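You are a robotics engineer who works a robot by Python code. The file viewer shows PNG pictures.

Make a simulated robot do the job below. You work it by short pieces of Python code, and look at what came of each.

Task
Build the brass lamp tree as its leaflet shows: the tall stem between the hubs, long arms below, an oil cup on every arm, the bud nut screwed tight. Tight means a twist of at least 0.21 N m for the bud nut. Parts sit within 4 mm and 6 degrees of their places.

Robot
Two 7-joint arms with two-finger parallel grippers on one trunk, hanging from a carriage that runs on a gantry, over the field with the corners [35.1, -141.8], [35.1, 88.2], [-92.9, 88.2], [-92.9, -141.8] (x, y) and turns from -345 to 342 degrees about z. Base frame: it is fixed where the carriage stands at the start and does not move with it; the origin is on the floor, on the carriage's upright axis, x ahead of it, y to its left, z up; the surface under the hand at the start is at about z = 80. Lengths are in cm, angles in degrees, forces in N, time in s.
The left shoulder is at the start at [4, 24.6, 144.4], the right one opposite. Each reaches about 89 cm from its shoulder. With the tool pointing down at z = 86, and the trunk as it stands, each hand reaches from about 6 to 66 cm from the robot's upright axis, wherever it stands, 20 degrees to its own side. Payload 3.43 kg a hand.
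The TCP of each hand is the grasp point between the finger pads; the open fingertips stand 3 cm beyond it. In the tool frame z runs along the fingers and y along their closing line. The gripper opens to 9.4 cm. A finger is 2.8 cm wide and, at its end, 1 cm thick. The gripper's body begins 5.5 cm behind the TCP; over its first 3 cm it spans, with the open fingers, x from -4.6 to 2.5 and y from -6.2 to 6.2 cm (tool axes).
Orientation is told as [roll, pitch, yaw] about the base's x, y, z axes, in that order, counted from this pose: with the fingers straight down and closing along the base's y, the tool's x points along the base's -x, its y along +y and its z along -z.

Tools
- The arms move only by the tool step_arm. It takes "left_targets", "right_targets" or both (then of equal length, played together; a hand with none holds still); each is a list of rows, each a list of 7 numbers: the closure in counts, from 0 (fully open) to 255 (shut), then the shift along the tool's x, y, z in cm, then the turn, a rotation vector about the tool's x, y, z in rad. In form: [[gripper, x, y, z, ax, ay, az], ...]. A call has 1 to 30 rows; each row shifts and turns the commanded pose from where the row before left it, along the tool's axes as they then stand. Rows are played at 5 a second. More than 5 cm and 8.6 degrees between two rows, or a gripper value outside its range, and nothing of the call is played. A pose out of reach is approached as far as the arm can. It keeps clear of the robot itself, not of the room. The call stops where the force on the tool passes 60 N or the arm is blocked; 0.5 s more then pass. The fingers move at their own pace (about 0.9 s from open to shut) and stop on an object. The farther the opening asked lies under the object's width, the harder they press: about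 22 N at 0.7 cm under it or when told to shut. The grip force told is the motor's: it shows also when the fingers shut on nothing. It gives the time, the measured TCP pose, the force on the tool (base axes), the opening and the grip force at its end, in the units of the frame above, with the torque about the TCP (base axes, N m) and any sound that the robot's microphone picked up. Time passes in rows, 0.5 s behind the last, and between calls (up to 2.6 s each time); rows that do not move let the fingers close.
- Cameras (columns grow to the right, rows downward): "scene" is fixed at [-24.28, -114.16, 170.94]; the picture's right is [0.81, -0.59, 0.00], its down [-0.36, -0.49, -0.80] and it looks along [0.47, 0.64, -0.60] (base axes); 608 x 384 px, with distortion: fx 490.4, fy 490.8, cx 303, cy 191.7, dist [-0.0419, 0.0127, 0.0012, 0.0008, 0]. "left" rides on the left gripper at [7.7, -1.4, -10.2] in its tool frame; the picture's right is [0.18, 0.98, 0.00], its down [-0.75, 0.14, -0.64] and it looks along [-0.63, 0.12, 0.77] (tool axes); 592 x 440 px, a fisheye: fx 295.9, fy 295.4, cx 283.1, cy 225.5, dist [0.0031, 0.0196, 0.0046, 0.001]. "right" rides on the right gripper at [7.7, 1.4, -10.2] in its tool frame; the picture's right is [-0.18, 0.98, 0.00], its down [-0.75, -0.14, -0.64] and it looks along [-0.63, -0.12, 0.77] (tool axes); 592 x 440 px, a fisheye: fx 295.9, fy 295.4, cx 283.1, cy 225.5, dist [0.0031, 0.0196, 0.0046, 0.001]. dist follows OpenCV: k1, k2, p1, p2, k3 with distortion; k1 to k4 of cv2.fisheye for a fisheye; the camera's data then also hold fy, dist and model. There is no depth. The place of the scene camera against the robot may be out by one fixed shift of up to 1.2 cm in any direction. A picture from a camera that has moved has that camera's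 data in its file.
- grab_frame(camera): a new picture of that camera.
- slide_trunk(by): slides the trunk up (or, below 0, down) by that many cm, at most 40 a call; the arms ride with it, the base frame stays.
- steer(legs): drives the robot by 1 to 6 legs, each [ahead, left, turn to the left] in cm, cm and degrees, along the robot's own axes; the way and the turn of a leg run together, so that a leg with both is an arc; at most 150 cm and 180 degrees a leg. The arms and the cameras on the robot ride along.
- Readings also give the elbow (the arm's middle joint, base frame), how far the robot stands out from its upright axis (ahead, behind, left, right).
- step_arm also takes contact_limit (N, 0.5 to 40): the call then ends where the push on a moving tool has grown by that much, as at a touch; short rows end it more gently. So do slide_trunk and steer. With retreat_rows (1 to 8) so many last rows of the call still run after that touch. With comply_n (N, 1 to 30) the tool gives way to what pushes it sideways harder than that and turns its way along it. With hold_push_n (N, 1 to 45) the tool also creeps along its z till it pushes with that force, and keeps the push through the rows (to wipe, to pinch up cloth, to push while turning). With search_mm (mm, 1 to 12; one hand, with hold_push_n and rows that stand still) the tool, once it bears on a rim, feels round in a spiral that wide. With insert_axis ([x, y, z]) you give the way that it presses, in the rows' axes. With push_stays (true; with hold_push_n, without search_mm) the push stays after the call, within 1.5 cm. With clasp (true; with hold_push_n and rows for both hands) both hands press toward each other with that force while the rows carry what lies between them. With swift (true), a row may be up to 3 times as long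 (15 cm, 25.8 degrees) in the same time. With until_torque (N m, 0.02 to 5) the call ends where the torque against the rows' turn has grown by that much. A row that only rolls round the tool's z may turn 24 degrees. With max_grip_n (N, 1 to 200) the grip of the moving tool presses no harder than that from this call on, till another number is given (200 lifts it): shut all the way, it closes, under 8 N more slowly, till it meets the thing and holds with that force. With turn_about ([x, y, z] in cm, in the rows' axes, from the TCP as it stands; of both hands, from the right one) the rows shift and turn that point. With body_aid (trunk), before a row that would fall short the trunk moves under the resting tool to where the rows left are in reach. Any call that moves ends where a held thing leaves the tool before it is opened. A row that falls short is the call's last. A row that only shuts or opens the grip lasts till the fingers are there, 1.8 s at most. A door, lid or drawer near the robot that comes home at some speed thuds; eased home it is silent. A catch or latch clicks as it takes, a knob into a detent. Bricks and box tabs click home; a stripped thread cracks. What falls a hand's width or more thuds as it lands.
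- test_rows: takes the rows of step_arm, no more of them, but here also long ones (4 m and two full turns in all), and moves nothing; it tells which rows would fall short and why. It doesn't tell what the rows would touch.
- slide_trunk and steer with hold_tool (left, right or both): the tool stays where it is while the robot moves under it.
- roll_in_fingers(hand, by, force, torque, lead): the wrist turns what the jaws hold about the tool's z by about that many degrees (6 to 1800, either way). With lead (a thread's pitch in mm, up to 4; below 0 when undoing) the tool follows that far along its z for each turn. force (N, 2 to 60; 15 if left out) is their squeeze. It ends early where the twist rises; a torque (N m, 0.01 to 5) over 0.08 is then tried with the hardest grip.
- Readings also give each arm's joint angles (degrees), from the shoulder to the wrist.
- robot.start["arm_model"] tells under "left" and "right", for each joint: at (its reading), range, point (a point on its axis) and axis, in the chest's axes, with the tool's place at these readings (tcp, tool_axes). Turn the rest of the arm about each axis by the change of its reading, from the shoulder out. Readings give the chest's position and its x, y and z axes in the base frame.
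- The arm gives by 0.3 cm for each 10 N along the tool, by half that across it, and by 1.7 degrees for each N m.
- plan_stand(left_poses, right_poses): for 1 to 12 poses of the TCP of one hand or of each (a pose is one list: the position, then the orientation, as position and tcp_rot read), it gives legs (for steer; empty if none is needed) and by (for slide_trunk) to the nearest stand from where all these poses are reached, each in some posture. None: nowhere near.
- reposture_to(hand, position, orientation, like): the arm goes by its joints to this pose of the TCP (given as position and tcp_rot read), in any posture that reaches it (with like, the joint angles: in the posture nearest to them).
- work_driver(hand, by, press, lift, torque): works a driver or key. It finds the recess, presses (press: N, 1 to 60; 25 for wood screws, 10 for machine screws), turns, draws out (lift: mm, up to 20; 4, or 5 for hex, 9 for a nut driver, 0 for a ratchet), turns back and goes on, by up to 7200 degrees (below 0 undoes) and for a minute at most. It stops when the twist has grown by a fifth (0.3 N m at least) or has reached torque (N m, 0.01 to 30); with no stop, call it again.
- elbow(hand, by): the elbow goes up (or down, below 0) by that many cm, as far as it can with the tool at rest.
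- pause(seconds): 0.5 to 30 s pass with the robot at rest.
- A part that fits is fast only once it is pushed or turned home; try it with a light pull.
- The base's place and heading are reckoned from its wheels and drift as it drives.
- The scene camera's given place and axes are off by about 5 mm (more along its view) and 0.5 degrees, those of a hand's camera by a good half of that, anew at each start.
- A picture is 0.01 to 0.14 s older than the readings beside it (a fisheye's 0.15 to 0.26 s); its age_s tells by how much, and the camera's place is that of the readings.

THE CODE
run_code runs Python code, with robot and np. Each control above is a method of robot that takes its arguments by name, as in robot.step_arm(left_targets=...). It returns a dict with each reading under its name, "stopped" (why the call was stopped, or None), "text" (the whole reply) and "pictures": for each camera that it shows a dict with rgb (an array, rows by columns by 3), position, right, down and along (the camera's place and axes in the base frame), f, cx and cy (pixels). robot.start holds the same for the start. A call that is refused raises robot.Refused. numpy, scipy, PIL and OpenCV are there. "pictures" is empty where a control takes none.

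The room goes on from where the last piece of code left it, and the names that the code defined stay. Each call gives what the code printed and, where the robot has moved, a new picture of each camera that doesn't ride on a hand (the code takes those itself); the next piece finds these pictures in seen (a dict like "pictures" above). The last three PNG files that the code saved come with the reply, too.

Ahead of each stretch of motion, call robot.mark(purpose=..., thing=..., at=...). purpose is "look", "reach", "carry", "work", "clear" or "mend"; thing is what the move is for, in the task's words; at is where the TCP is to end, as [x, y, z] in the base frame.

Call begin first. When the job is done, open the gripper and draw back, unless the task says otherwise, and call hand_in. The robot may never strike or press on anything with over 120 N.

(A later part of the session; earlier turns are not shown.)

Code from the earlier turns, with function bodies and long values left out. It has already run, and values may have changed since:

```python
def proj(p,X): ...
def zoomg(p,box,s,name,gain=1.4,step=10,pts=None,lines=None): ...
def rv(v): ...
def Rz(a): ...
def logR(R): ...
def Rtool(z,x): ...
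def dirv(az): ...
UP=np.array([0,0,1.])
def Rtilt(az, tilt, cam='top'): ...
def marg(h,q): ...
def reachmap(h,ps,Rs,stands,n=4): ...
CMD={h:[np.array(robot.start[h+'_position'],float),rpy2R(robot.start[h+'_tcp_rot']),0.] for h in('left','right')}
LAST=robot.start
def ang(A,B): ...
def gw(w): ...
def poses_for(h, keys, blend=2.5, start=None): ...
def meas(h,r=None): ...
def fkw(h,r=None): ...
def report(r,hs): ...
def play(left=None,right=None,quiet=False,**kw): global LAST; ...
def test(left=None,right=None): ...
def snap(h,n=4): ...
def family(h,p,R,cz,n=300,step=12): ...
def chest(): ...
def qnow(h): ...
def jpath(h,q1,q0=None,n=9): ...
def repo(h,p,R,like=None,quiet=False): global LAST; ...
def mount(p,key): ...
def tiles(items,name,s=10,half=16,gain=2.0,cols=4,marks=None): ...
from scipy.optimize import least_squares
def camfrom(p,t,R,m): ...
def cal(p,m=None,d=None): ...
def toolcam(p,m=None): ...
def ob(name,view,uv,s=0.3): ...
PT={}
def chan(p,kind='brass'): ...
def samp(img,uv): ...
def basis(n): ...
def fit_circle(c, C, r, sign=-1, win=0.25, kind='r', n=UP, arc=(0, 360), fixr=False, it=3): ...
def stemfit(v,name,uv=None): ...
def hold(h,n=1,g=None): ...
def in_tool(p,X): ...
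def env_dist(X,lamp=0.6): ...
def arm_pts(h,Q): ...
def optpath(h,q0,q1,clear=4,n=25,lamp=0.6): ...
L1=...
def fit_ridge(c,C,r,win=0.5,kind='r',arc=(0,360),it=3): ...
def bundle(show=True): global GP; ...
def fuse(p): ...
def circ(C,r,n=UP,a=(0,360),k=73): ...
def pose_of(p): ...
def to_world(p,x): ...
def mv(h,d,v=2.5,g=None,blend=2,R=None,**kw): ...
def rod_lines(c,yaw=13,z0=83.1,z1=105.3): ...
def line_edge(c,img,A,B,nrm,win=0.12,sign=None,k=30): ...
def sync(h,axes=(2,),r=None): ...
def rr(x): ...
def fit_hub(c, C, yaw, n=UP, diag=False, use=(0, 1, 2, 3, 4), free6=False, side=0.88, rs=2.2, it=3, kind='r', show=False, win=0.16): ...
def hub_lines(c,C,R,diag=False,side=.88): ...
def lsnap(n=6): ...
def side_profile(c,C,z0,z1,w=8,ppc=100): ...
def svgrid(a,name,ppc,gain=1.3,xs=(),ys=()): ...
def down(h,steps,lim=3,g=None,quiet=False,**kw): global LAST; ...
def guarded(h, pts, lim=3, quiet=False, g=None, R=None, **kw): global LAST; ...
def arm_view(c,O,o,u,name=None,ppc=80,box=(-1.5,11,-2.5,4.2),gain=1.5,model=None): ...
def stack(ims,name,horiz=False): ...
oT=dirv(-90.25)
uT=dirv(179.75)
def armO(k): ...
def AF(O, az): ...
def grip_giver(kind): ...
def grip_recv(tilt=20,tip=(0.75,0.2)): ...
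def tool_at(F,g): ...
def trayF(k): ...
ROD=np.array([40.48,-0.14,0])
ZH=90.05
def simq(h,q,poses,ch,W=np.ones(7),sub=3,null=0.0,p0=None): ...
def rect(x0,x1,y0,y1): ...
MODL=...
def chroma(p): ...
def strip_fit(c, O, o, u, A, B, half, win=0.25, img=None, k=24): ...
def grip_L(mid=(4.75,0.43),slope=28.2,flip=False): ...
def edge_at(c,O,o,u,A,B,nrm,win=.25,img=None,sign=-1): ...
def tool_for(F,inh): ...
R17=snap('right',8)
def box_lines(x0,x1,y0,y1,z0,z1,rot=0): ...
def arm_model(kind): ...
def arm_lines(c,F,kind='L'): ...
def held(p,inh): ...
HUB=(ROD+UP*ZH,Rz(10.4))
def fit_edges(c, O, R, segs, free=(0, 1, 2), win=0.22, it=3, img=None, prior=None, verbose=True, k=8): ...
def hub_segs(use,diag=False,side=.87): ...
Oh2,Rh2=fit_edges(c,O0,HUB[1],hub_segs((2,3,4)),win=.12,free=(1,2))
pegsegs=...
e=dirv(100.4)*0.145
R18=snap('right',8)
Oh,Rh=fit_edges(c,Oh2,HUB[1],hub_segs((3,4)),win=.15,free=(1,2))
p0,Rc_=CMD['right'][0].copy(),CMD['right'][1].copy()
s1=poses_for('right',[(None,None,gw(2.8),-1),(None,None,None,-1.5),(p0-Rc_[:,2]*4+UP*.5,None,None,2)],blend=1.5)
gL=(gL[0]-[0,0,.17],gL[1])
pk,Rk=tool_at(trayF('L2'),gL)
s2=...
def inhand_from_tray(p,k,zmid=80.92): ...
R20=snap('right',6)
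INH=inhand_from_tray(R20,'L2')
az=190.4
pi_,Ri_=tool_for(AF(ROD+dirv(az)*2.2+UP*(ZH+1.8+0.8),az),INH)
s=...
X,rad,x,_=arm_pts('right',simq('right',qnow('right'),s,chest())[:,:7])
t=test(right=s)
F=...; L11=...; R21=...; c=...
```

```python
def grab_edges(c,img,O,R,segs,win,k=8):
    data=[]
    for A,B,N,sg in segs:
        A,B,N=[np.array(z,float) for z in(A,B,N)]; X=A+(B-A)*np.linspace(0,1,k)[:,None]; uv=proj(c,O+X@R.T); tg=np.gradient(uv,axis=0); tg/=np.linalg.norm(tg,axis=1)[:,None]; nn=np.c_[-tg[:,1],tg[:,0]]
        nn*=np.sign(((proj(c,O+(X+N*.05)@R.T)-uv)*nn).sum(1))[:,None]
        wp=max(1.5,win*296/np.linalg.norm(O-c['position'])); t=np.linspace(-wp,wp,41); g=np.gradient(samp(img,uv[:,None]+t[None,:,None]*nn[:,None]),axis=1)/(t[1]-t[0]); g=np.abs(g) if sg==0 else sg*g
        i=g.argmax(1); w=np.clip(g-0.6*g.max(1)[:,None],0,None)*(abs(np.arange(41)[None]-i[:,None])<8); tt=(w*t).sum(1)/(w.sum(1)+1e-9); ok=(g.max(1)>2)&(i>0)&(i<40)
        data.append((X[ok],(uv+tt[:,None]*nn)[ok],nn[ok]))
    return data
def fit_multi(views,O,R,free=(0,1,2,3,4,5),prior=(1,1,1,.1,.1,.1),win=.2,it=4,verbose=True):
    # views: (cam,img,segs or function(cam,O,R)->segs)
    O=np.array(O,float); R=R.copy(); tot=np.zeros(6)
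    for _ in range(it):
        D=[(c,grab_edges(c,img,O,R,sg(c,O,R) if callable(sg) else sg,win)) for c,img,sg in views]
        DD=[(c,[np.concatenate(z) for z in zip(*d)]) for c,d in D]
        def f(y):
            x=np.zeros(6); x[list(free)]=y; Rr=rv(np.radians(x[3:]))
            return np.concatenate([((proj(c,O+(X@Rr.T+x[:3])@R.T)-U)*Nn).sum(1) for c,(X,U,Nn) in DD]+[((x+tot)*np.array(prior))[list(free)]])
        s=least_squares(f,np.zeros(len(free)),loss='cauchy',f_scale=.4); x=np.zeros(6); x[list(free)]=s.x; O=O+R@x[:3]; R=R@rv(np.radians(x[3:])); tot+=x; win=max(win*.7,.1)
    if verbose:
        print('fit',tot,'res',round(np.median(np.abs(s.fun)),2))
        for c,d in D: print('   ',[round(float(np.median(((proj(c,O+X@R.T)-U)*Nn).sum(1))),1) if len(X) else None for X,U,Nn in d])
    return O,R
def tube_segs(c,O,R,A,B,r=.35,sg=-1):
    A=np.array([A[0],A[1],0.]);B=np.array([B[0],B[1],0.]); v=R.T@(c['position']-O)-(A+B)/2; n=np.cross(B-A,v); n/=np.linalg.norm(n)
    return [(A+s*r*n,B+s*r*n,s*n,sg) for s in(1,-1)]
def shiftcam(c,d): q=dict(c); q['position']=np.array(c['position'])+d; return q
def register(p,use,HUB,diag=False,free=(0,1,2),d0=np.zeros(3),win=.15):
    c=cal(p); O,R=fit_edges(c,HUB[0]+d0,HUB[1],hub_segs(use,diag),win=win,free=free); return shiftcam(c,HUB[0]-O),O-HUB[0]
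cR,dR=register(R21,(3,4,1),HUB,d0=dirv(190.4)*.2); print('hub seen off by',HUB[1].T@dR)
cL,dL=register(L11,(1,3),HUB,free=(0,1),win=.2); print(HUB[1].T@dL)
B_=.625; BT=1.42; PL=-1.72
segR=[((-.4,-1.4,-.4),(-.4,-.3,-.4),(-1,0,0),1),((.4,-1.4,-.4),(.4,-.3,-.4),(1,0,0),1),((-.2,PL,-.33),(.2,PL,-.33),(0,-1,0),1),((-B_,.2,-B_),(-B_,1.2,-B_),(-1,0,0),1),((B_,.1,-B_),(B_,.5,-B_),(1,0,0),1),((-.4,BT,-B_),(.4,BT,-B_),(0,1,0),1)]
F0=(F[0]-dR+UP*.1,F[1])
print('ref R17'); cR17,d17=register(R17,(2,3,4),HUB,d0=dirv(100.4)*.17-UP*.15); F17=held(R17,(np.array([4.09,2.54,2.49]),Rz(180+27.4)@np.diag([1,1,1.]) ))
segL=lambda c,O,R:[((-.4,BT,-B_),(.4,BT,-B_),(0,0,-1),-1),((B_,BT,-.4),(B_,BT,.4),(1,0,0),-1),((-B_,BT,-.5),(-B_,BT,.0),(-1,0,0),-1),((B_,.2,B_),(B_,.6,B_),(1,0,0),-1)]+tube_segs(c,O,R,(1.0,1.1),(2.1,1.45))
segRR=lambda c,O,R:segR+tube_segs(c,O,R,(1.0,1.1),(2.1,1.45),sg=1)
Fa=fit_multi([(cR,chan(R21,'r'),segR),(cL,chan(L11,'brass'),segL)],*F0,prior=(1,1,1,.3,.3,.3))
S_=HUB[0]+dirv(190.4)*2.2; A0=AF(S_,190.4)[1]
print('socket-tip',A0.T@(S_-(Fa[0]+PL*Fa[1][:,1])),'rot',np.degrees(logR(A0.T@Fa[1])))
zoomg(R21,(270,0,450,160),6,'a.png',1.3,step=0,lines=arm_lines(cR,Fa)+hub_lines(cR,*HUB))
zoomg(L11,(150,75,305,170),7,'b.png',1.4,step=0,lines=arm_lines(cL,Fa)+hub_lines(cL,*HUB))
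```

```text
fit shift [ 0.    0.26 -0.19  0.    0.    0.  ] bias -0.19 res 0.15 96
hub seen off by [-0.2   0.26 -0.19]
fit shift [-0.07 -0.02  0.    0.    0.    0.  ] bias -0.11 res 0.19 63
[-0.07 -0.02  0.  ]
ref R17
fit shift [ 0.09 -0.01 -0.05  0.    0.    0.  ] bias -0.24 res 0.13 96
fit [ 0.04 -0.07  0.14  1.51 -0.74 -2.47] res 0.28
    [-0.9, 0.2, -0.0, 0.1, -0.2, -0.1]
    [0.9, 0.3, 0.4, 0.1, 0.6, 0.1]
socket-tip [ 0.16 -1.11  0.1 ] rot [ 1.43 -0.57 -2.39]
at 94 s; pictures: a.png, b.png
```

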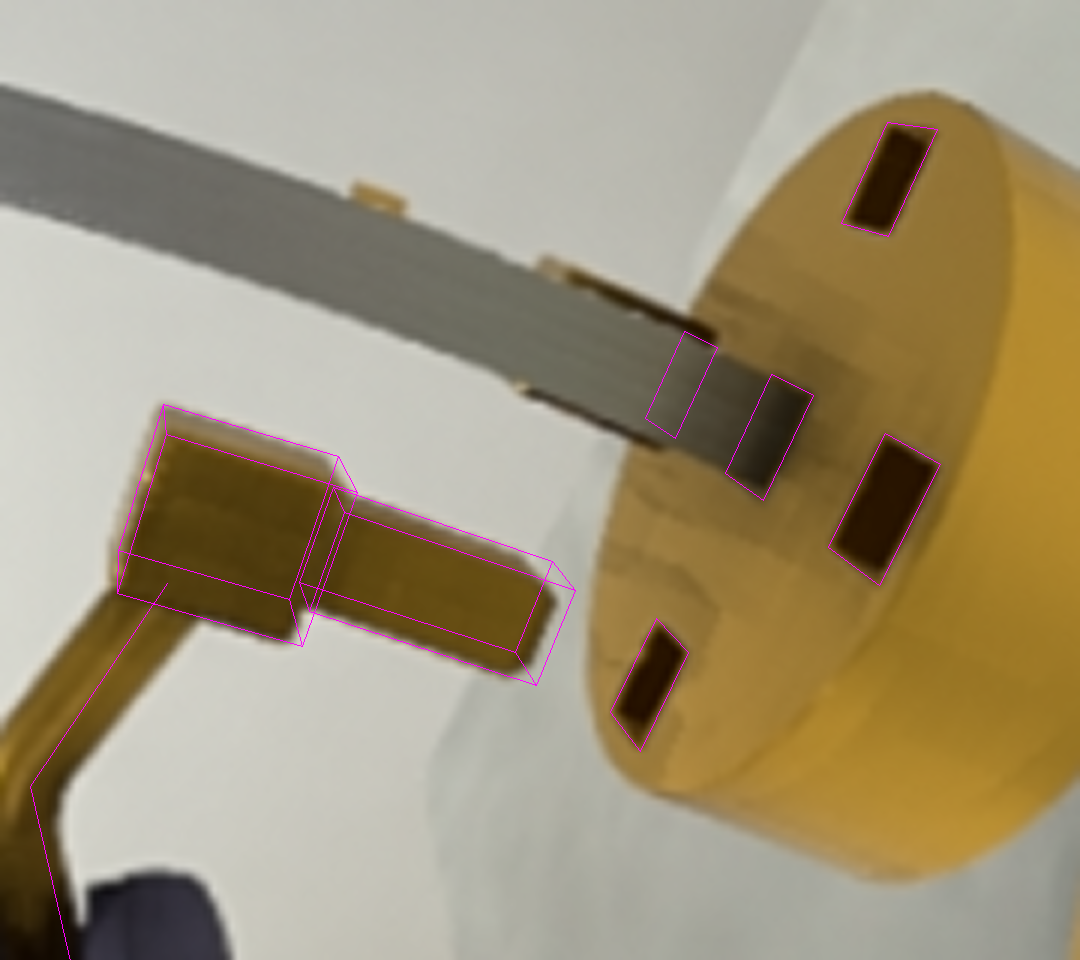

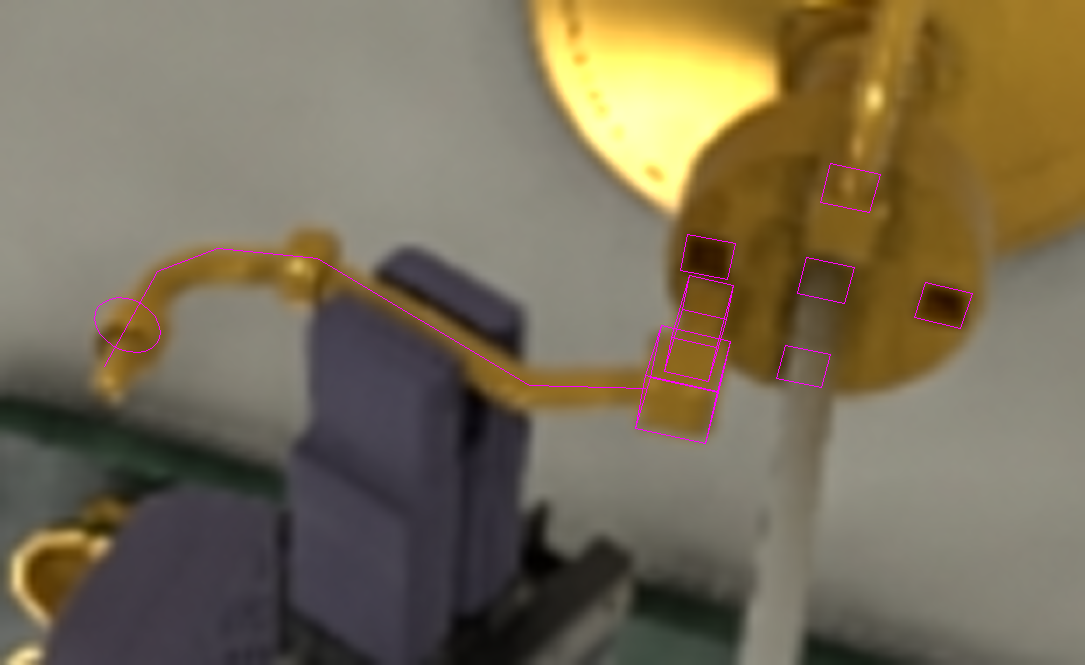

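```python
def arm_model(kind):
    L=box_lines(-.62,.62,0,1.42,-.62,.62)+box_lines(-.4,.4,-1.72,0,-.4,.4,0 if kind=='L' else 45)
    pth=[(0.6,1.0),(2.55,1.66),(6.95,-.68),(8.8,-.35),(9.5,.5),(9.5,3.15)] if kind=='L' else [(0.6,1.05),(1.7,1.5),(4.3,-.6),(5.5,-.35),(6,.5),(6,3.15)]
    L.append(np.array([[a,b,0] for a,b in pth])); L.append(circ([pth[-1][0],2.05,0],.6,n=(0,1,0),k=25)); return L
segL=lambda c,O,R:[((B_,BT,-.4),(B_,BT,.4),(1,0,0),-1),((-B_,BT,-.5),(-B_,BT,.0),(-1,0,0),-1),((B_,.2,B_),(B_,.6,B_),(1,0,0),-1)]+tube_segs(c,O,R,(1.0,1.13),(2.0,1.47))+tube_segs(c,O,R,(7.8,-.53),(8.5,-.4))
Fa=fit_multi([(cR,chan(R21,'r'),segR),(cL,chan(L11,'brass'),segL)],F0[0],F[1],free=(0,1,2))
print('socket-tip',A0.T@(S_-(Fa[0]+PL*Fa[1][:,1])),'rot',np.degrees(logR(A0.T@Fa[1])))
zoomg(R21,(270,0,450,160),6,'a.png',1.3,step=0,lines=arm_lines(cR,Fa)+hub_lines(cR,*HUB))
zoomg(L11,(150,75,305,170),7,'b.png',1.4,step=0,lines=arm_lines(cL,Fa)+hub_lines(cL,*HUB))
stack([arm_view(toolcam(p),INH[0],INH[1][:,0],INH[1][:,1],box=(-1.5,3.5,-2.3,2.2),ppc=100,gain=g_) for p,g_ in((R20,2),(R21,1.2))],'c.png',True)
```

```text
fit [ 0.04 -0.09  0.2   0.    0.    0.  ] res 0.37
    [-0.3, 0.4, -0.2, 0.8, -0.8, -0.9]
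    [-0.2, 0.8, 0.1, 0.1, 0.8, 0.4, 0.4]
socket-tip [ 0.08 -1.09 -0.  ] rot [-0.04  0.18  0.09]
at 94 s; pictures: a.png, b.png, c.png
```

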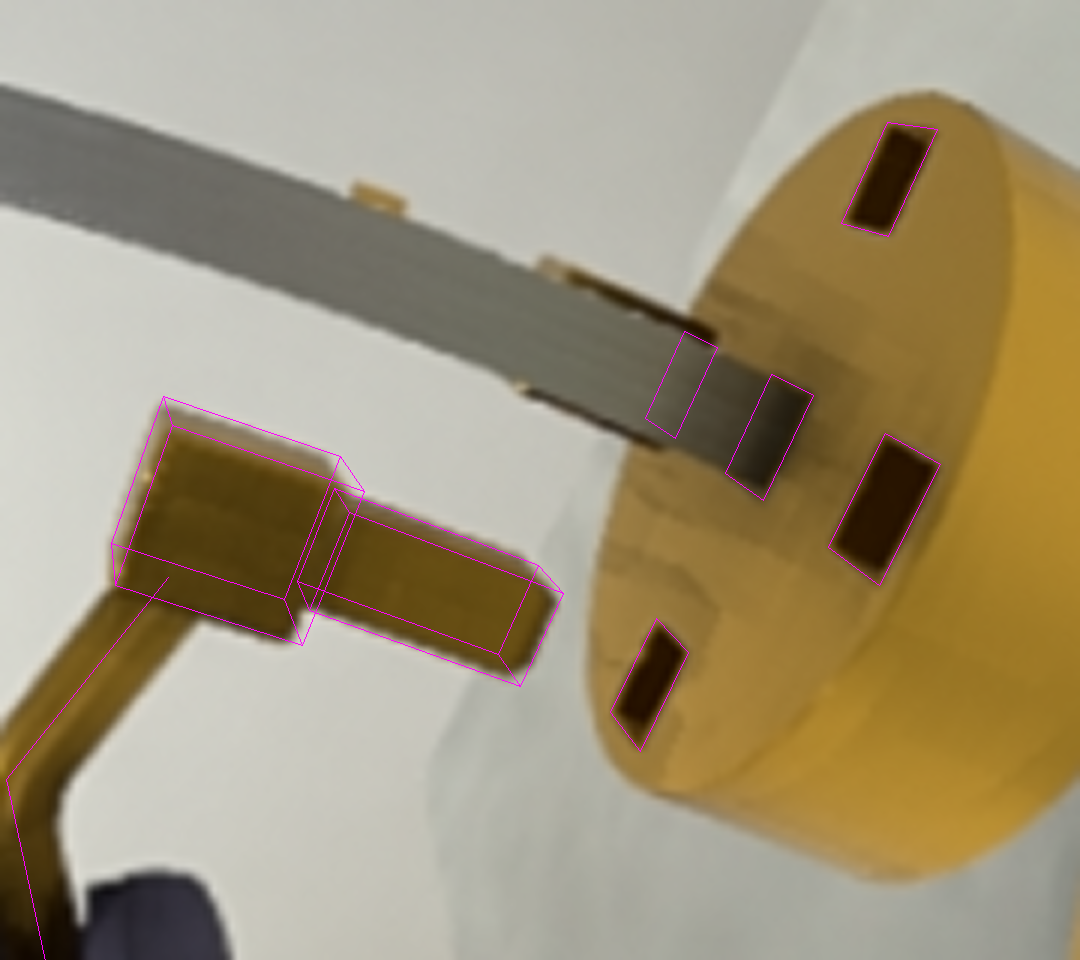

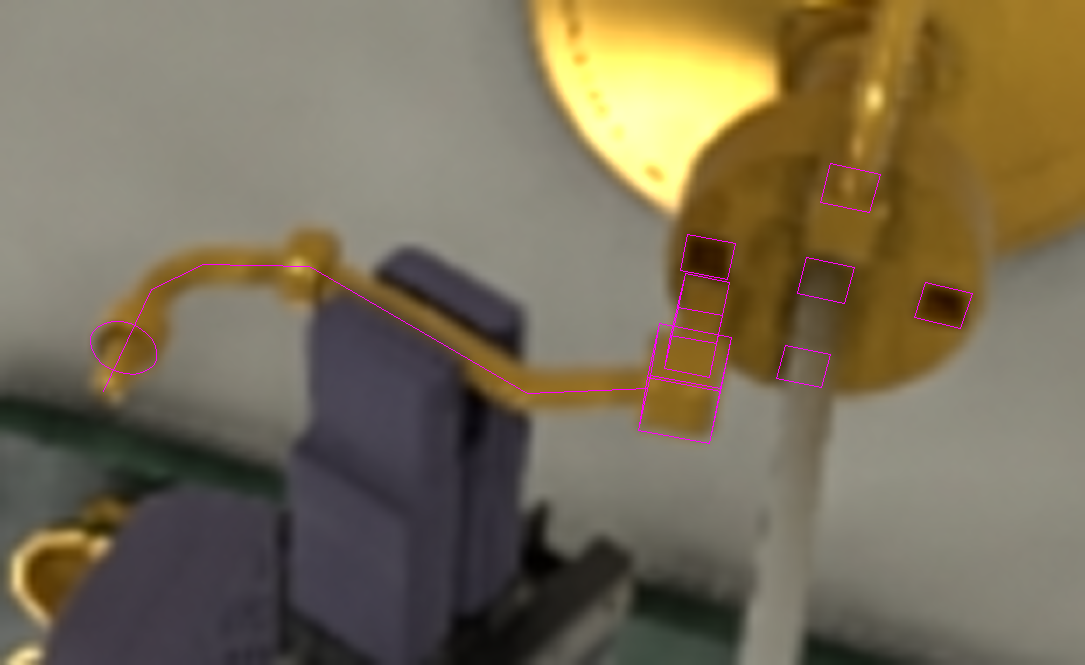

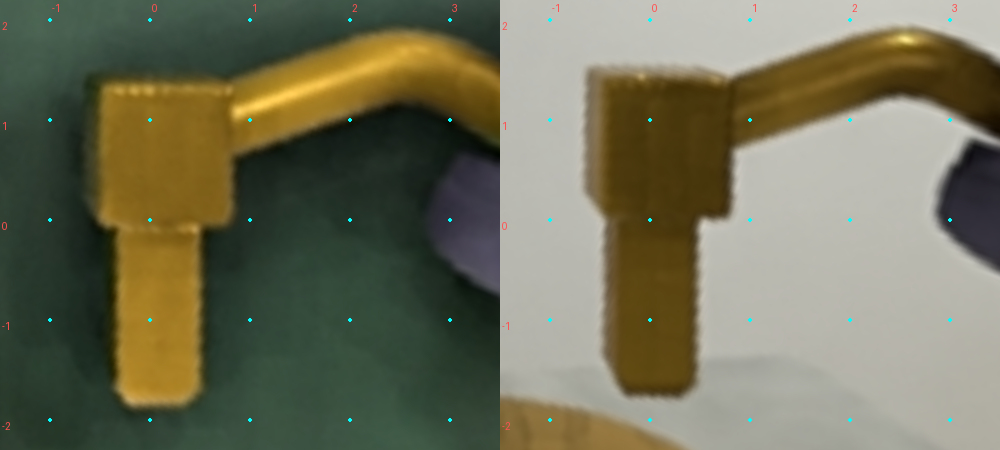

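```python
e=dirv(190.4)*0.08
r=guarded('right',[(e-UP*0.7,0.25),(e-UP*1.5,0.1),(e-UP*2.4,0.22),(e-UP*3.1,0.1)],lim=3)
R22=snap('right',6); L12=lsnap(6)
zoomg(R22,(260,0,440,160),6,'a.png',1.3,step=0)
zoomg(L12,(150,60,305,160),7,'b.png',1.4,step=0,lines=arm_lines(cL,AF(S_,190.4))[-2:])
```

```text
t 98.7 stopped: stopped in row 20 (right hand): the force on the tool changed by as much as was asked; the commanded pose now lies on the row's line, as far along as the tool got chest [0.0, 0.13, 144.63] []
right cmd [34.1  -3.99 90.53] meas-cmd [-0.06  0.12 -0.01] [ 0.05  0.08 -0.1 ] fk-cmd [-0.03  0.12  0.01] [ 0.05 -0.02 -0.23]
   F [0.0, -0.2, 0.8] T [0.01, -0.04, 0.03] w 0.6 fg 22.4 q [  31   25  -77   53  -46   61 -122]
moved [-0.08 -0.01 -2.62] of [-0.08 -0.01 -3.1 ]
at 99 s; pictures: scene, a.png, b.png
```

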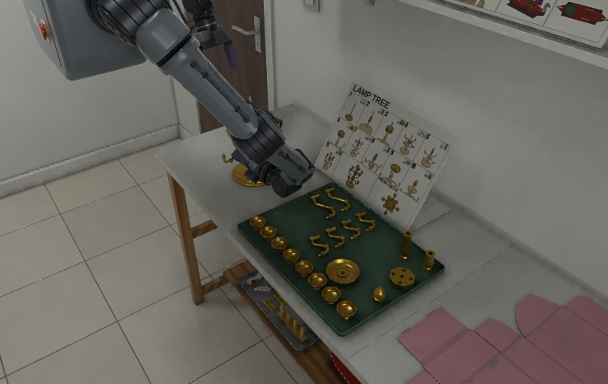

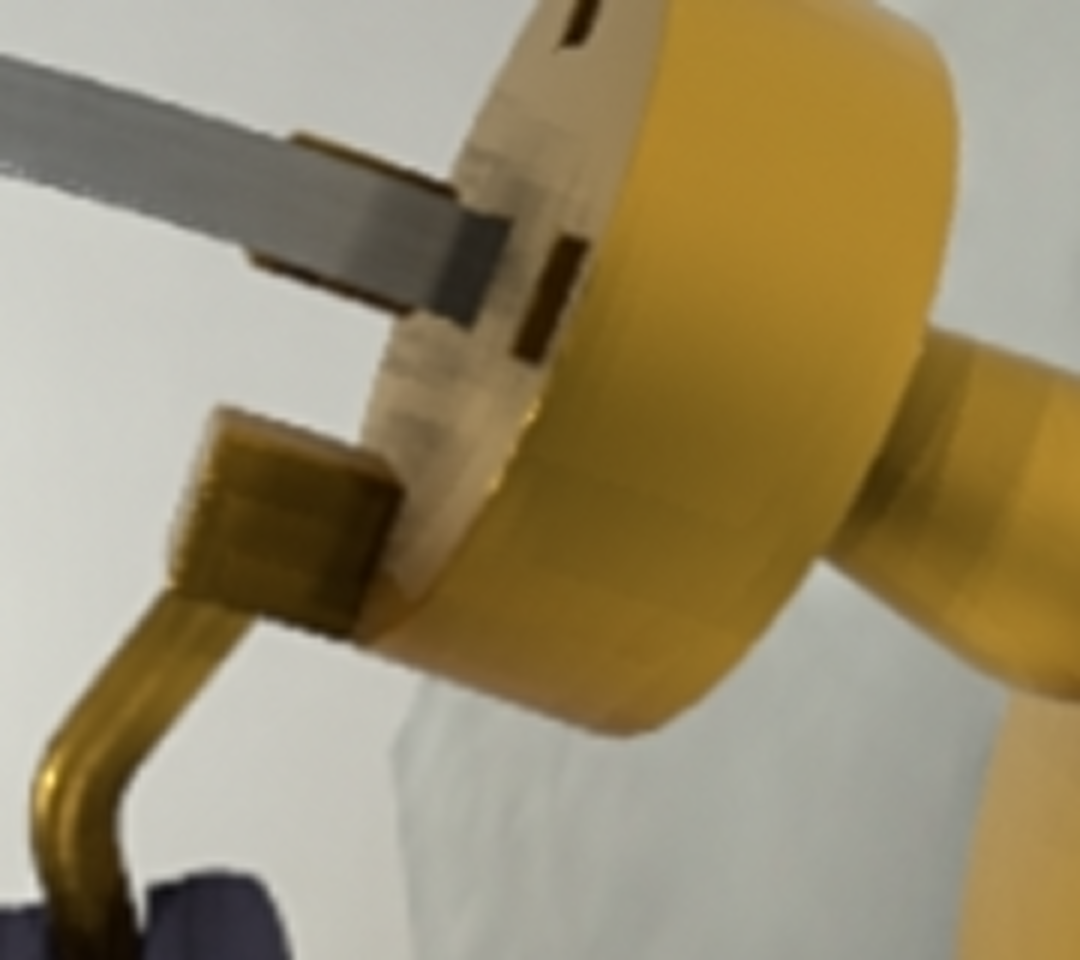

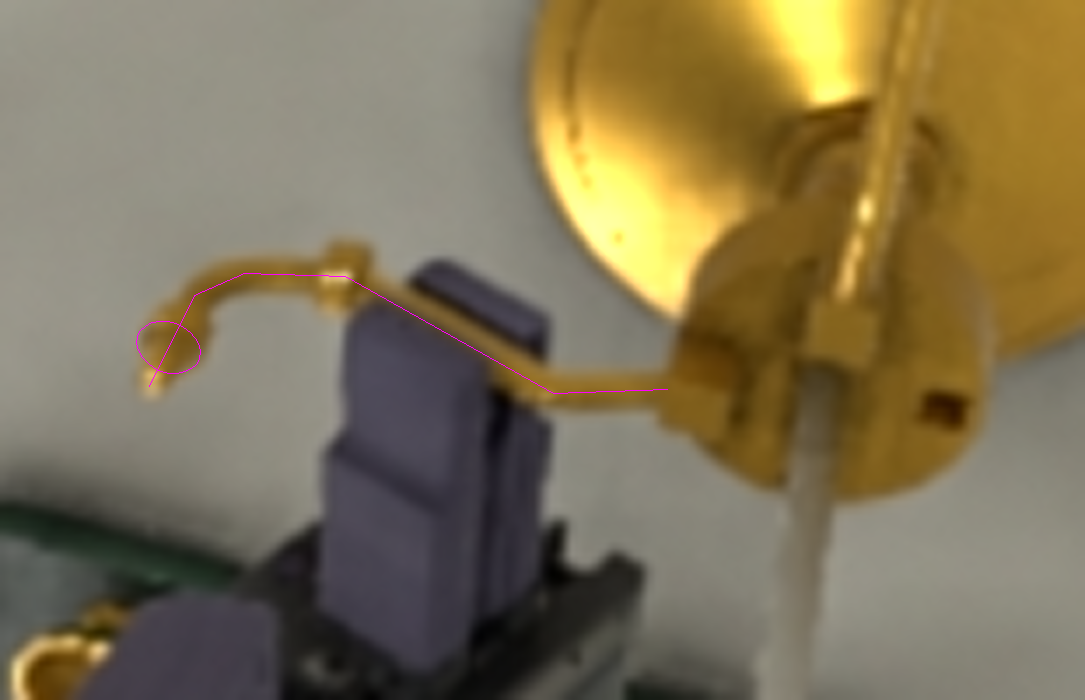

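```python
gV=grip_recv()
def best_line(h,p,R,cz=144.6):
    f=family(h,p,R,cz,step=12); f.sort(key=lambda q:-marg(h,q)); out=[]
    for q in f:
        if all(np.abs(q-k).max()>60 for k in out): out.append(q)
    return ' | '.join(f'{q.round().astype(int)} m{marg(h,q):.0f}' for q in out[:2])
for az,r_ in((130,7),(145,7),(160,7),(190,6),(215,6),(235,6)):
    F=AF(ROD+dirv(az)*r_+UP*98.5,az)
    print(az,'give',best_line('right',*tool_at(F,grip_L())),'\n    flip',best_line('right',*tool_at(F,grip_L(flip=True))),'\n    recv',best_line('left',*tool_at(F,gV)))
def orbit(a0,a1,r0,r1,z0,z1,g=gV,step=20):
    n=max(1,int(np.ceil(abs(a1-a0)/step))); return [(*tool_at(AF(ROD+dirv(a0+(a1-a0)*i/n)*(r0+(r1-r0)*i/n)+UP*(z0+(z1-z0)*i/n),a0+(a1-a0)*i/n),g),None) for i in range(1,n+1)]
def at_(az,r_,z,g=gV): return (*tool_at(AF(ROD+dirv(az)*r_+UP*z,az),g),None)
k=[at_(145,8,103),at_(145,7,98.5)]+orbit(145,10.4,7,3,98.5,96)+[at_(10.4,2.2,93),at_(10.4,2.2,90)]
test(left=poses_for('left',k))
for a0 in(190,235):
    k=[at_(145,8,103)]+orbit(145,a0,8,7,103,102)+[at_(a0,6,98.5)]+orbit(a0,280.4,6,3,98.5,94.5)+[at_(280.4,2.2,93),at_(280.4,2.2,90)]
    test(left=poses_for('left',k))
```

```text
130 give [  -5   22  -71   95   33   13 -107] m45 | [ -34  -11  -14   95  -33   13 -147] m12 
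    flip [ -6  21 -69  95  32  14  72] m44 | [-35 -15  -9  94 -40  11  30] m8 
    recv [  67   36 -101  121  -56  -38  111] m23 | [-10   3 -35 121  50 -93 -66] m22
145 give [  8  34 -84  99  31  15 -96] m45 | [ -27    8  -22   98  -34   15 -132] m31 
    flip [ 15  34 -94  98  39  13  88] m45 | [-22  17 -34 100 -18  18  57] m40 
    recv [  70   28 -107  122  -62  -44  139] m22 | [ -4  14 -51 122  55 -90 -37] m22
160 give [ -17   23  -29   98  -37   21 -121] m46 | [ 20  42 -92  99  22  24 -89] m45 
    flip [-15  26 -35  99 -31  22  63] m45 | [  27   41 -103   99   31   22   96] m44 
    recv [ 10  22 -69 121  50 -92   2] m23 | [ -7   9 -32 122 -48 -92  61] m22
190 give [ 30  44 -81  88 -23  50 -99] m56 | [  58   35 -137   85   43   46  -60] m10 
    flip [ 29  43 -79  87 -25  50  79] m57 | [  59   34 -138   85   44   46  120] m9 
    recv [  17   16  -69  114    8 -102   72] m13 | [  94  -13 -129  110  -64  -24 -138] m10
215 give [  56   30 -109   66  -41   77 -114] m38 | [  61   30 -130   69   24   77  -64] m17 
    flip [  56   30 -109   66  -40   77   67] m38 | [  61   30 -130   69   24   77  116] m17 
    recv [  20    6  -69  103    4 -110   98] m5 | [  83  -14 -118   95  -81  -20 -123] m3
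235 give [  63   16 -134   48   10  101  -75] m13 
    flip [  61   17 -133   48   17  102  112] m13 | [  65    3 -147   38  -45  111   48] m0 
    recv [  20   -3  -62   93   -5 -114  119] m1 | [  90  -23 -126   84  -73   -2 -107] m0
test n=28: every row is in reach
test n=27: left hand would fall short: row 9, 10, 11, 12, 13, 14, 15, 16, 17, 18, 19, 20, 21, 22, 23, 24 (row 9: joint 5, 7 at its end (1 is at the shoulder); short by 1.1 cm and 7.0 degrees; another posture of the arm reaches the last pose; with body_aid the robot looks for a place from which the rows are in reach)
test n=27: left hand would fall short: row 9, 10, 11, 12, 13, 14, 15, 16, 17, 18, 19, 20, 21, 22, 23, 24 (row 9: joint 5, 7 at its end (1 is at the shoulder); short by 1.1 cm and 7.0 degrees; another posture of the arm reaches the last pose; with body_aid the robot looks for a place from which the rows are in reach)
at 99 s; pictures: scene
```

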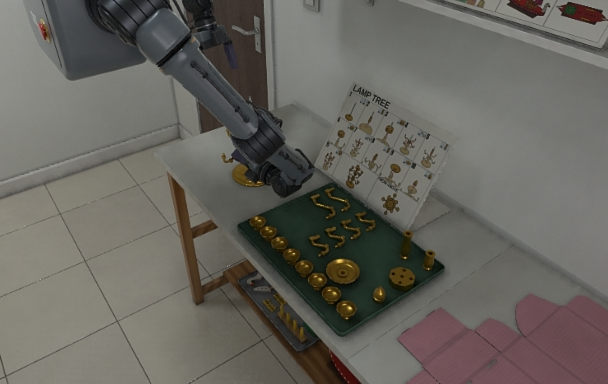

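```python
for tilt,tip in((20,(.75,.2)),(10,(2.5,.3)),(0,(4.4,-.3))):
    for cz in(144.6,150):
        print(tilt,cz,[best_line('left',*tool_at(AF(ROD+dirv(280.4)*2.2+UP*z,280.4),grip_recv(tilt,tip)),cz) for z in(90,93)])
print('stands')
ps=[];Rs=[]
for a,r_,z in((130,7,98.5),(10,2.2,90),(-35,3,95),(-80,2.2,93),(-80,2.2,90),(190,6,98.5),(235,4,97)):
    p_,R_=tool_at(AF(ROD+dirv(a)*r_+UP*z,a),gV); ps.append(p_);Rs.append(R_)
stands=[(x,y,z,0) for x in(0,6) for y in(0,-8,-16,-24) for z in(144.6,150)]
M,Q=reachmap('left',ps,Rs,stands,24)
for i,s_ in enumerate(stands): print(s_,M[i].round(),Q[i,4].round())
```

```text
20 144.6 ['[  22  -10  -50   67    2 -106  147] m9 | [  31  -18  -69   46   75 -108   87] m5', '[  22  -10  -49   72    0 -111  148] m4 | [  77  -22 -126   53  -78    8  -91] m1']
20 150 ['[ 23 -12 -50  55  -2 -96 150] m11 | [  40  -18  -51   29  -67  -79 -147] m5', '[  22  -11  -49   62   -3 -102  151] m12 | [  31  -17  -35   44  -67  -98 -154] m6']
10 144.6 ['[  19   -9  -50   72   20 -100  130] m14 | [  75  -15 -122   59  -68    1  -91] m8', '[  76  -13 -117   64  -73   -2  -90] m10 | [  17  -10  -43   78   -5 -105  148] m10']
10 150 ['[ 19 -10 -43  62 -12 -91 155] m13 | [  31  -12  -44   47  -63  -81 -155] m11', '[ 18 -10 -43  68  -5 -96 149] m13 | [  66  -14 -112   51  -73  -11 -101] m9']
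0 144.6 ['[  75   -9 -120   67  -59   -4  -91] m14 | [ 13 -11 -39  76   3 -93 138] m12', '[  80   -8 -121   73  -59   -1  -86] m15 | [ 14 -10 -43  80  19 -98 126] m13']
0 150 ['[  38   -6  -60   50  -67  -58 -141] m17 | [ 15 -10 -38  65 -13 -84 152] m13', '[  66   -7 -110   60  -64  -13 -101] m16 | [  29   -8  -42   58  -70  -75 -150] m14']
stands
(0, 0, 144.6, 0) [23. 19.  3.  4.  9. 14.  4.] [  24.  -10.  -56.   66.   20. -106.  133.]
(0, 0, 150, 0) [31. 12.  5. 12. 10. 22. 12.] [ 23. -13. -53.  54.  16. -96. 136.]
(0, -8, 144.6, 0) [19. 22. 15. 12. 11. 17. 13.] [  77.   -9. -127.   67.  -73.    1.  -90.]
(0, -8, 150, 0) [28. 22. 13. 11. 16. 25. 12.] [ 18.  -1. -51.  69.  17. -99. 130.]
(0, -16, 144.6, 0) [19. 22. 16. 14. 14. 16. 14.] [  79.    3. -128.   79.  -70.   -4.  -90.]
(0, -16, 150, 0) [27. 23. 15. 14. 16. 23. 15.] [ 13.   7. -43.  79.   8. -99. 131.]
(0, -24, 144.6, 0) [22. 21. 15. 14. 15. 12. 14.] [  80.   16. -128.   86.  -69.  -10.  -96.]
(0, -24, 150, 0) [29. 23. 16. 15. 17. 22. 19.] [  8.  13. -32.  85.  -1. -98. 130.]
(6, 0, 144.6, 0) [16. 24.  9.  3.  5. 11.  2.] [  19.   -5.  -62.   77.   21. -110.  138.]
(6, 0, 150, 0) [24. 23.  7.  9. 14. 19.  9.] [  17.   -8.  -61.   66.   24. -101.  134.]
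(6, -8, 144.6, 0) [11. 24. 17. 12. 12. 15. 11.] [  78.   -8. -128.   80.  -72.   -2.  -78.]
(6, -8, 150, 0) [20. 24. 16. 11. 13. 23. 10.] [  13.    4.  -57.   80.   20. -102.  133.]
(6, -16, 144.6, 0) [11. 24. 17. 14. 14. 10. 13.] [  80.    4. -129.   91.  -70.   -8.  -80.]
(6, -16, 150, 0) [19. 25. 17. 14. 14. 17. 13.] [  70.    4. -126.   80.  -70.  -14.  -88.]
(6, -24, 144.6, 0) [13. 22. 16. 14. 14.  5. 12.] [  80.   18. -129.   98.  -70.  -15.  -86.]
(6, -24, 150, 0) [22. 24. 17. 15. 16. 15. 19.] [  0.  18. -36.  95.   4. -99. 131.]
at 99 s; pictures: none, as the robot has not moved
```

```python
def grip_S(flip=False): return np.array([6.0,1.9,-2.68]),Rtool([0,0,1],[0,-1 if flip else 1,0])
def table(h,items,stands,n=30):
    M,Q=reachmap(h,[i[1][0] for i in items],[i[1][1] for i in items],stands,n)
    for j,i in enumerate(items): print(f'{h[0]} {i[0]:16s}',' | '.join(f'{M[k,j]:3.0f} {Q[k,j].round().astype(int)}' for k in range(len(stands))))
A_=lambda az,r_,z:AF(ROD+dirv(az)*r_+UP*z,az)
stands=[(0,0,144.6,0),(0,-9,144.6,0),(0,-9,149,0)]
it=[('pickL4',tool_at(trayF('L4'),grip_L())),('pickL4 flip',tool_at(trayF('L4'),grip_L(flip=True))),('give135',tool_at(A_(135,7,98.5),grip_L())),('give135 flip',tool_at(A_(135,7,98.5),grip_L(flip=True))),
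 ('pickS4',tool_at(trayF('S4'),grip_S())),('pickS4 flip',tool_at(trayF('S4'),grip_S(True)))]
for az,r_,z in((145.4,2.2,101),(235.4,2.2,101),(55.4,2.2,101),(135,9,105)): it+=[(f'S{az}',tool_at(A_(az,r_,z),grip_S())),(f'S{az} flip',tool_at(A_(az,r_,z),grip_S(True)))]
it+=[('rodtop',(np.array([39.6,0,114.5]),Rtilt(10,50))),('nut',(np.array([40.5,0,111]),Rtilt(0,0,'low')))]
for az in(10,100,190,280): it.append((f'cup{az}',(ROD+dirv(az)*11.7+UP*98,Rtilt(az+180,0,'low'))))
for az in(55,145): it.append((f'cup{az}',(ROD+dirv(az)*8.2+UP*108,Rtilt(az+180,0,'low'))))
table('right',it,stands)
it=[('recv135',tool_at(A_(135,7,98.5),gV)),('recvS135',tool_at(A_(135,9,105),grip_recv(0,(.5,.2))))]
for az in(10.4,-35,-79.6): it.append((f'L{az}',tool_at(A_(az,2.2,92),gV)))
for az in(55.4,-34.6,145.4,235.4): it.append((f'S{az}',tool_at(A_(az,2.2,102),grip_recv(0,(.5,.2)))))
it+=[('cup pick',(np.array([26.4,-23,85]),Rtilt(-60,0,'low')))]
table('left',it,stands)
```

```text
r pickL4            37 [ 26  14 -12  49 -47 -66 111] |  32 [ 29   9 -23  48 -48 -64 124] |  30 [ 33   7 -28  34 -37 -56 115]
r pickL4 flip       35 [ 25  12  -8  51 -43 -69 -75] |  31 [  61   15 -108   46  -53   -3    7] |  30 [ 35   8 -33  32 -41 -52 -59]
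r give135           48 [   0   26  -77   96   34   13 -103] |  36 [   8   13  -88   85   43    7 -100] |  33 [  6  10 -86  74  42  14 -97]
r give135 flip      47 [ -5  25 -70  97  28  15  74] |  36 [  5  13 -84  86  39   9  77] |  33 [  5  10 -85  75  41  15  82]
r pickS4            42 [ 24  19   9  45 -38 -68  20] |  38 [ 22  16  -1  52 -46 -69  39] |  38 [ 25  16  -7  40 -36 -60  32]
r pickS4 flip       37 [  60   35 -110   41  -47    9  -75] |  35 [  61   32 -108   51  -49    0  -66] |  33 [  56   24 -110   35  -45    6  -70]
r S145.4            24 [  28   39 -105  105   44    7 -148] |  24 [  29   24 -107   98   46    0 -148] |  26 [  25   22 -105   88   46    6 -146]
r S145.4 flip       38 [ 20  40 -94 106  36  10  29] |  45 [ 20  26 -94  99  36   4  26] |  46 [ 14  23 -87  90  31  11  24]
r S235.4            15 [  66   18 -130   53   19  100 -123] |  19 [  64    8 -126   48   11   96 -126] |  11 [  55    0 -127   29    9  104 -130]
r S235.4 flip       15 [  67   17 -132   54   11   99   48] |  19 [  65    7 -127   48   -1   96   43] |  11 [  56    0 -127   29    5  104   46]
r S55.4             -1 [  49  -19 -119   56  -12 -115  -40] |  -1 [ 21 -23  27   6 -63 102  67] |  -1 [  35  -23 -131   16   -4 -107  -47]
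r S55.4 flip        -1 [ -3 -23 -24  49  75  46   5] |  -1 [ -8 -23  -9  53  47  65 -21] |  -1 [ -2 -23   2  45  45  70 -19]
r S135              13 [-39  -1 -26 113 -23   5 159] |  16 [-31  -4 -41 103  -9   5 156] |  17 [-30  -6 -38  94 -12  12 155]
r S135 flip         33 [  5  28 -86 111  41   1   9] |  36 [  5  13 -87 101  42  -2   6] |  35 [  4  12 -86  92  41   4  10]
r rodtop            15 [ 35  26 -69 129 -37 -93 -79] |  18 [ 47  13 -85 117 -11 -97 -91] |  23 [ 52  13 -97 113   1 -92 -90]
r nut                6 [ 115   -2 -133  106  -43   14 -166] |   9 [ 112  -14 -128   92  -46   20 -163] |   7 [ 105  -15 -130   88  -46   16 -165]
r cup10             18 [  79   -5 -115   56  -64    4  -36] |   3 [  44  -20  -28   38  -51  -82 -106] |   3 [  42  -20  -32   33  -34  -76 -121]
r cup100            11 [  16  -12  -52   81   26 -101  107] |  -1 [  68  -23 -105   43  -73  -10 -117] |  -1 [  57  -23  -92   30  -71  -26 -134]
r cup190            10 [  -7    6  -41  114   -1 -105   33] |  10 [   1   -2  -52  103    0 -105   42] |  17 [  1  -1 -52  96   2 -98  40]
r cup280            24 [  83   23 -118   97  -60  -10   63] |  23 [  83    8 -118   88  -61   -6   70] |  24 [  75    8 -116   81  -60  -10   64]
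r cup55             17 [  97   -6 -118   81  -62   11  -57] |   1 [  92  -22 -116   59  -68   15  -62] |   0 [  84  -23 -115   52  -69    9  -67]
r cup145            20 [ 100   -3 -118  106  -60    2 -128] |   7 [  96  -16 -114   89  -65    6 -129] |   7 [  87  -16 -115   84  -66    0 -134]
l recv135           23 [  69   34 -104  121  -57  -40  120] |  18 [ 51  54 -84 126 -57 -39  99] |  25 [ 25  49 -60 119 -58 -45  82]
l recvS135          22 [ 100   16 -120  120  -62   -5  146] |  17 [ 100   33 -122  127  -63   -9  134] |  21 [  91   33 -121  122  -63  -15  130]
l L10.4             21 [  78   -2 -122   58  -62   24  -15] |  23 [  79   11 -122   69  -61   20  -19] |  23 [  73    8 -121   60  -61   19  -25]
l L-35               4 [  28  -14  -45   57   41 -111  148] |  15 [  80   -4 -128   62  -69   19  -57] |  14 [  73   -6 -127   51  -70   16  -63]
l L-79.6             6 [  24   -9  -56   69   20 -109  133] |  12 [  81   -8 -128   73  -72    3  -86] |  11 [  73   -8 -126   63  -73   -2  -93]
l S55.4             24 [  95    8 -120   98  -60    1   54] |  23 [  95   23 -121  106  -61   -3   47] |  24 [  88   22 -120  101  -60   -8   42]
l S-34.6            23 [  94    2 -119   91  -61    3  -35] |  24 [  95   16 -121  102  -60   -1  -41] |  24 [  88   16 -119   97  -60   -5  -45]
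l S145.4            21 [  93    8 -117  104  -63   -3  149] |  22 [  94   23 -120  113  -62   -7  142] |  22 [  87   23 -119  107  -62  -12  138]
l S235.4            23 [  95    1 -119   98  -61    1 -119] |  24 [  96   16 -121  108  -60   -4 -124] |  24 [  88   15 -121  103  -60   -8 -129]
l cup pick          -1 [ 17 -23 -64  46 -19 -74  24] |  15 [  9  -8 -59  70 -24 -81  23] |  13 [ 14 -10 -63  59 -26 -72  29]
at 99 s; pictures: none, as the robot has not moved
```

```python
p0,Rc_=CMD['right'][0].copy(),CMD['right'][1].copy()
robot.mark(purpose='clear',thing='long arm',at=list(p0-Rc_[:,2]*4))
s1=poses_for('right',[(None,None,gw(2.8),-1),(None,None,None,-1.5),(p0-Rc_[:,2]*4+UP*.5,None,None,2)],blend=1.5)
pk,Rk=tool_at(trayF('L3'),gL); pre=pk+UP*5.5+np.array([0,10,0])
s2=poses_for('right',[(p0-Rc_[:,2]*8+UP*3,None,None),([42,-19,94],Rtilt(108,45),None),(pre+[0,-3,0],Rk,None)],start=s1[-1],blend=2)
Qs=simq('right',qnow('right'),s1+s2,chest()); X,rad,x,_=arm_pts('right',Qs[:,:7]); print((env_dist(X,3)-rad).min(1).round(1),Qs[-1].round())
t=test(right=s1+s2)
```

```text
[ 0.1  0.1  0.1  0.1  0.4  1.1  1.4  2.   3.4  4.8  5.4  6.1  6.8  7.6  8.4  9.3  9.6 10.  10.   9.3  8.2  7.2  6.3  5.4  4.8  4.6] [  71.   29. -115.   78.  -53.  -10. -159.    0.]
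test n=26: every row is in reach
at 99 s; pictures: scene
```

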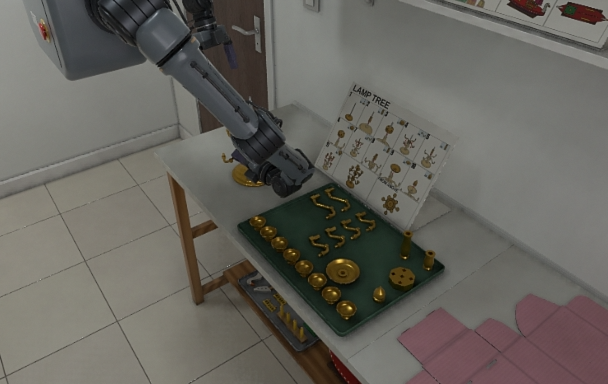

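```python
s2=poses_for('right',[(p0-Rc_[:,2]*8+UP*3,None,None),([42,-17,94],Rtilt(108,45),None),(pre,Rk,None)],start=s1[-1],blend=2)
X,rad,x,_=arm_pts('right',simq('right',qnow('right'),s1+s2,chest())[:,:7]); print((env_dist(X,3)-rad).min(1).round(1))
r=play(right=s1,quiet=True); robot.mark(purpose='reach',thing='long arm',at=list(pk)); r=play(right=s2)
before=LAST
r=robot.steer(legs=[[0,-10,0]],hold_tool='left'); LAST=r; print(r['text'])
```

```text
[0.1 0.1 0.1 0.1 0.4 1.1 1.4 2.  3.4 4.6 5.  5.5 6.1 6.6 7.3 7.9 8.6 9.2 9.9 9.3 8.2 7.2 6.3 5.3 4.4 4.1]
t 104.9 stopped: None chest [-0.04, 0.03, 144.6] []
right cmd [ 46.85 -17.91  89.09] meas-cmd [-0.06  0.02  0.15] [ 0.08  0.27 -0.05] fk-cmd [-0.03  0.01  0.15] [ 0.13  0.13 -0.16]
   F [0.2, 0.2, 0.7] T [0.03, -0.01, 0.0] w 2.83 fg 0.0 q [  70   26 -114   76  -54  -10 -157]
time: 107.5
left_position: [38.11, 13.34, 113.61]
left_tcp_rot: [0.0, -20.0, -76.6]
left_ft_force: [-0.7, 0.0, 0.5]
left_ft_torque: [-0.01, -0.02, 0.01]
left_grip_width: 9.4
left_finger_force: 0.0
left_joint angles: [60.2, 66.6, -66.9, 126.3, -74.1, -4.9, 68.3]
left_elbow: [18.71, 44.89, 137.78]
right_position: [46.89, -27.78, 89.16]
right_tcp_rot: [-0.1, 0.4, -61.9]
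right_ft_force: [0.0, -0.5, -1.0]
right_ft_torque: [-0.05, 0.01, 0.0]
right_grip_width: 2.83
right_finger_force: 0.0
right_joint angles: [70.1, 25.7, -113.8, 76.6, -54.5, -10.0, -156.6]
right_elbow: [33.63, -46.46, 132.88]
trunk travel left (down, up): [-59.9, 18.2]
robot x, y, heading: [-0.02, -10.0, -0.0]
stands out: [54.0, 9.4, 62.1, 45.0]
chest position: [0.04, -9.78, 144.62]
chest axes: [[1.0, 0.0011, 0.0], [-0.0011, 1.0, 0.0003], [0.0, -0.0003, 1.0]]
at 108 s; pictures: scene
```

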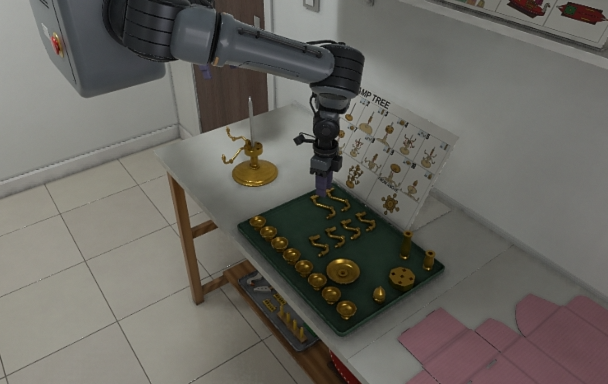

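```python
dch=chest()-np.array(before['chest position'])
CMD['right'][0]=CMD['right'][0]+dch*[1,1,0]; CMD['right'][1]=Rz(-0.06)@CMD['right'][1]
CMD['left'][0]=(meas('left')[0]+fkw('left')[0])/2
report(LAST,['left','right'])
R23=snap('right',8); L13=snap('left',8); c=cal(R23)
for k in('L3','L4'): print(k,strip_fit(c,armO(k),oT,uT,(3.3,1.2),(6.2,-.35),.35),strip_fit(c,armO(k)+UP*.45,oT,uT,(0.0,-1.5),(0.0,-.3),.4))
arm_view(c,armO('L3'),oT,uT,'a.png',ppc=80,model=MODL)
c=cal(L13); print(fit_ridge(c,PT['base ring'],6.55,win=.5),'before',fit_ridge(cal(L1),PT['base ring'],6.55,win=.5))
zoomg(L13,(150,10,335,250),5,'b.png',1.3,step=0,lines=hub_lines(c,*HUB)+[proj(c,circ(PT['rod top'],.3))])
```

```text
t 107.5 stopped: None chest [0.04, -9.78, 144.62] []
left cmd [ 38.14  13.4  113.54] meas-cmd [-0.03 -0.06  0.07] [ 0.  -0.   0.4] fk-cmd [ 0.03  0.06 -0.07] [-0.02 -0.05  0.51]
   F [-0.7, 0.0, 0.5] T [-0.01, -0.02, 0.01] w 9.4 fg 0.0 q [ 60  67 -67 126 -74  -5  68]
right cmd [ 46.93 -27.72  89.09] meas-cmd [-0.04 -0.06  0.07] [0.31 0.28 0.01] fk-cmd [-0.16  0.14  0.09] [0.19 0.27 0.04]
   F [0.0, -0.5, -1.0] T [-0.05, 0.01, 0.0] w 2.83 fg 0.0 q [  70   26 -114   77  -54  -10 -157]
L3 (array([4.68, 0.28]), np.float64(-27.561584830229723), np.float64(0.7313143063009651)) (array([-0.23, -0.9 ]), np.float64(90.04548041004786), np.float64(0.8194270164810167))
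L4 (array([4.66, 0.26]), np.float64(-27.223766941534006), np.float64(0.7270059232874815)) (array([-0.23, -0.9 ]), np.float64(90.37661202833425), np.float64(0.8256391639041852))
(array([40.53, -0.04, 80.95]), np.float64(6.626768072266181), 0.028094213966023407, 86) before (array([40.49, -0.19, 80.95]), np.float64(6.541163907205301), 0.031043390218406408, 75)
at 108 s; pictures: a.png, b.png
```

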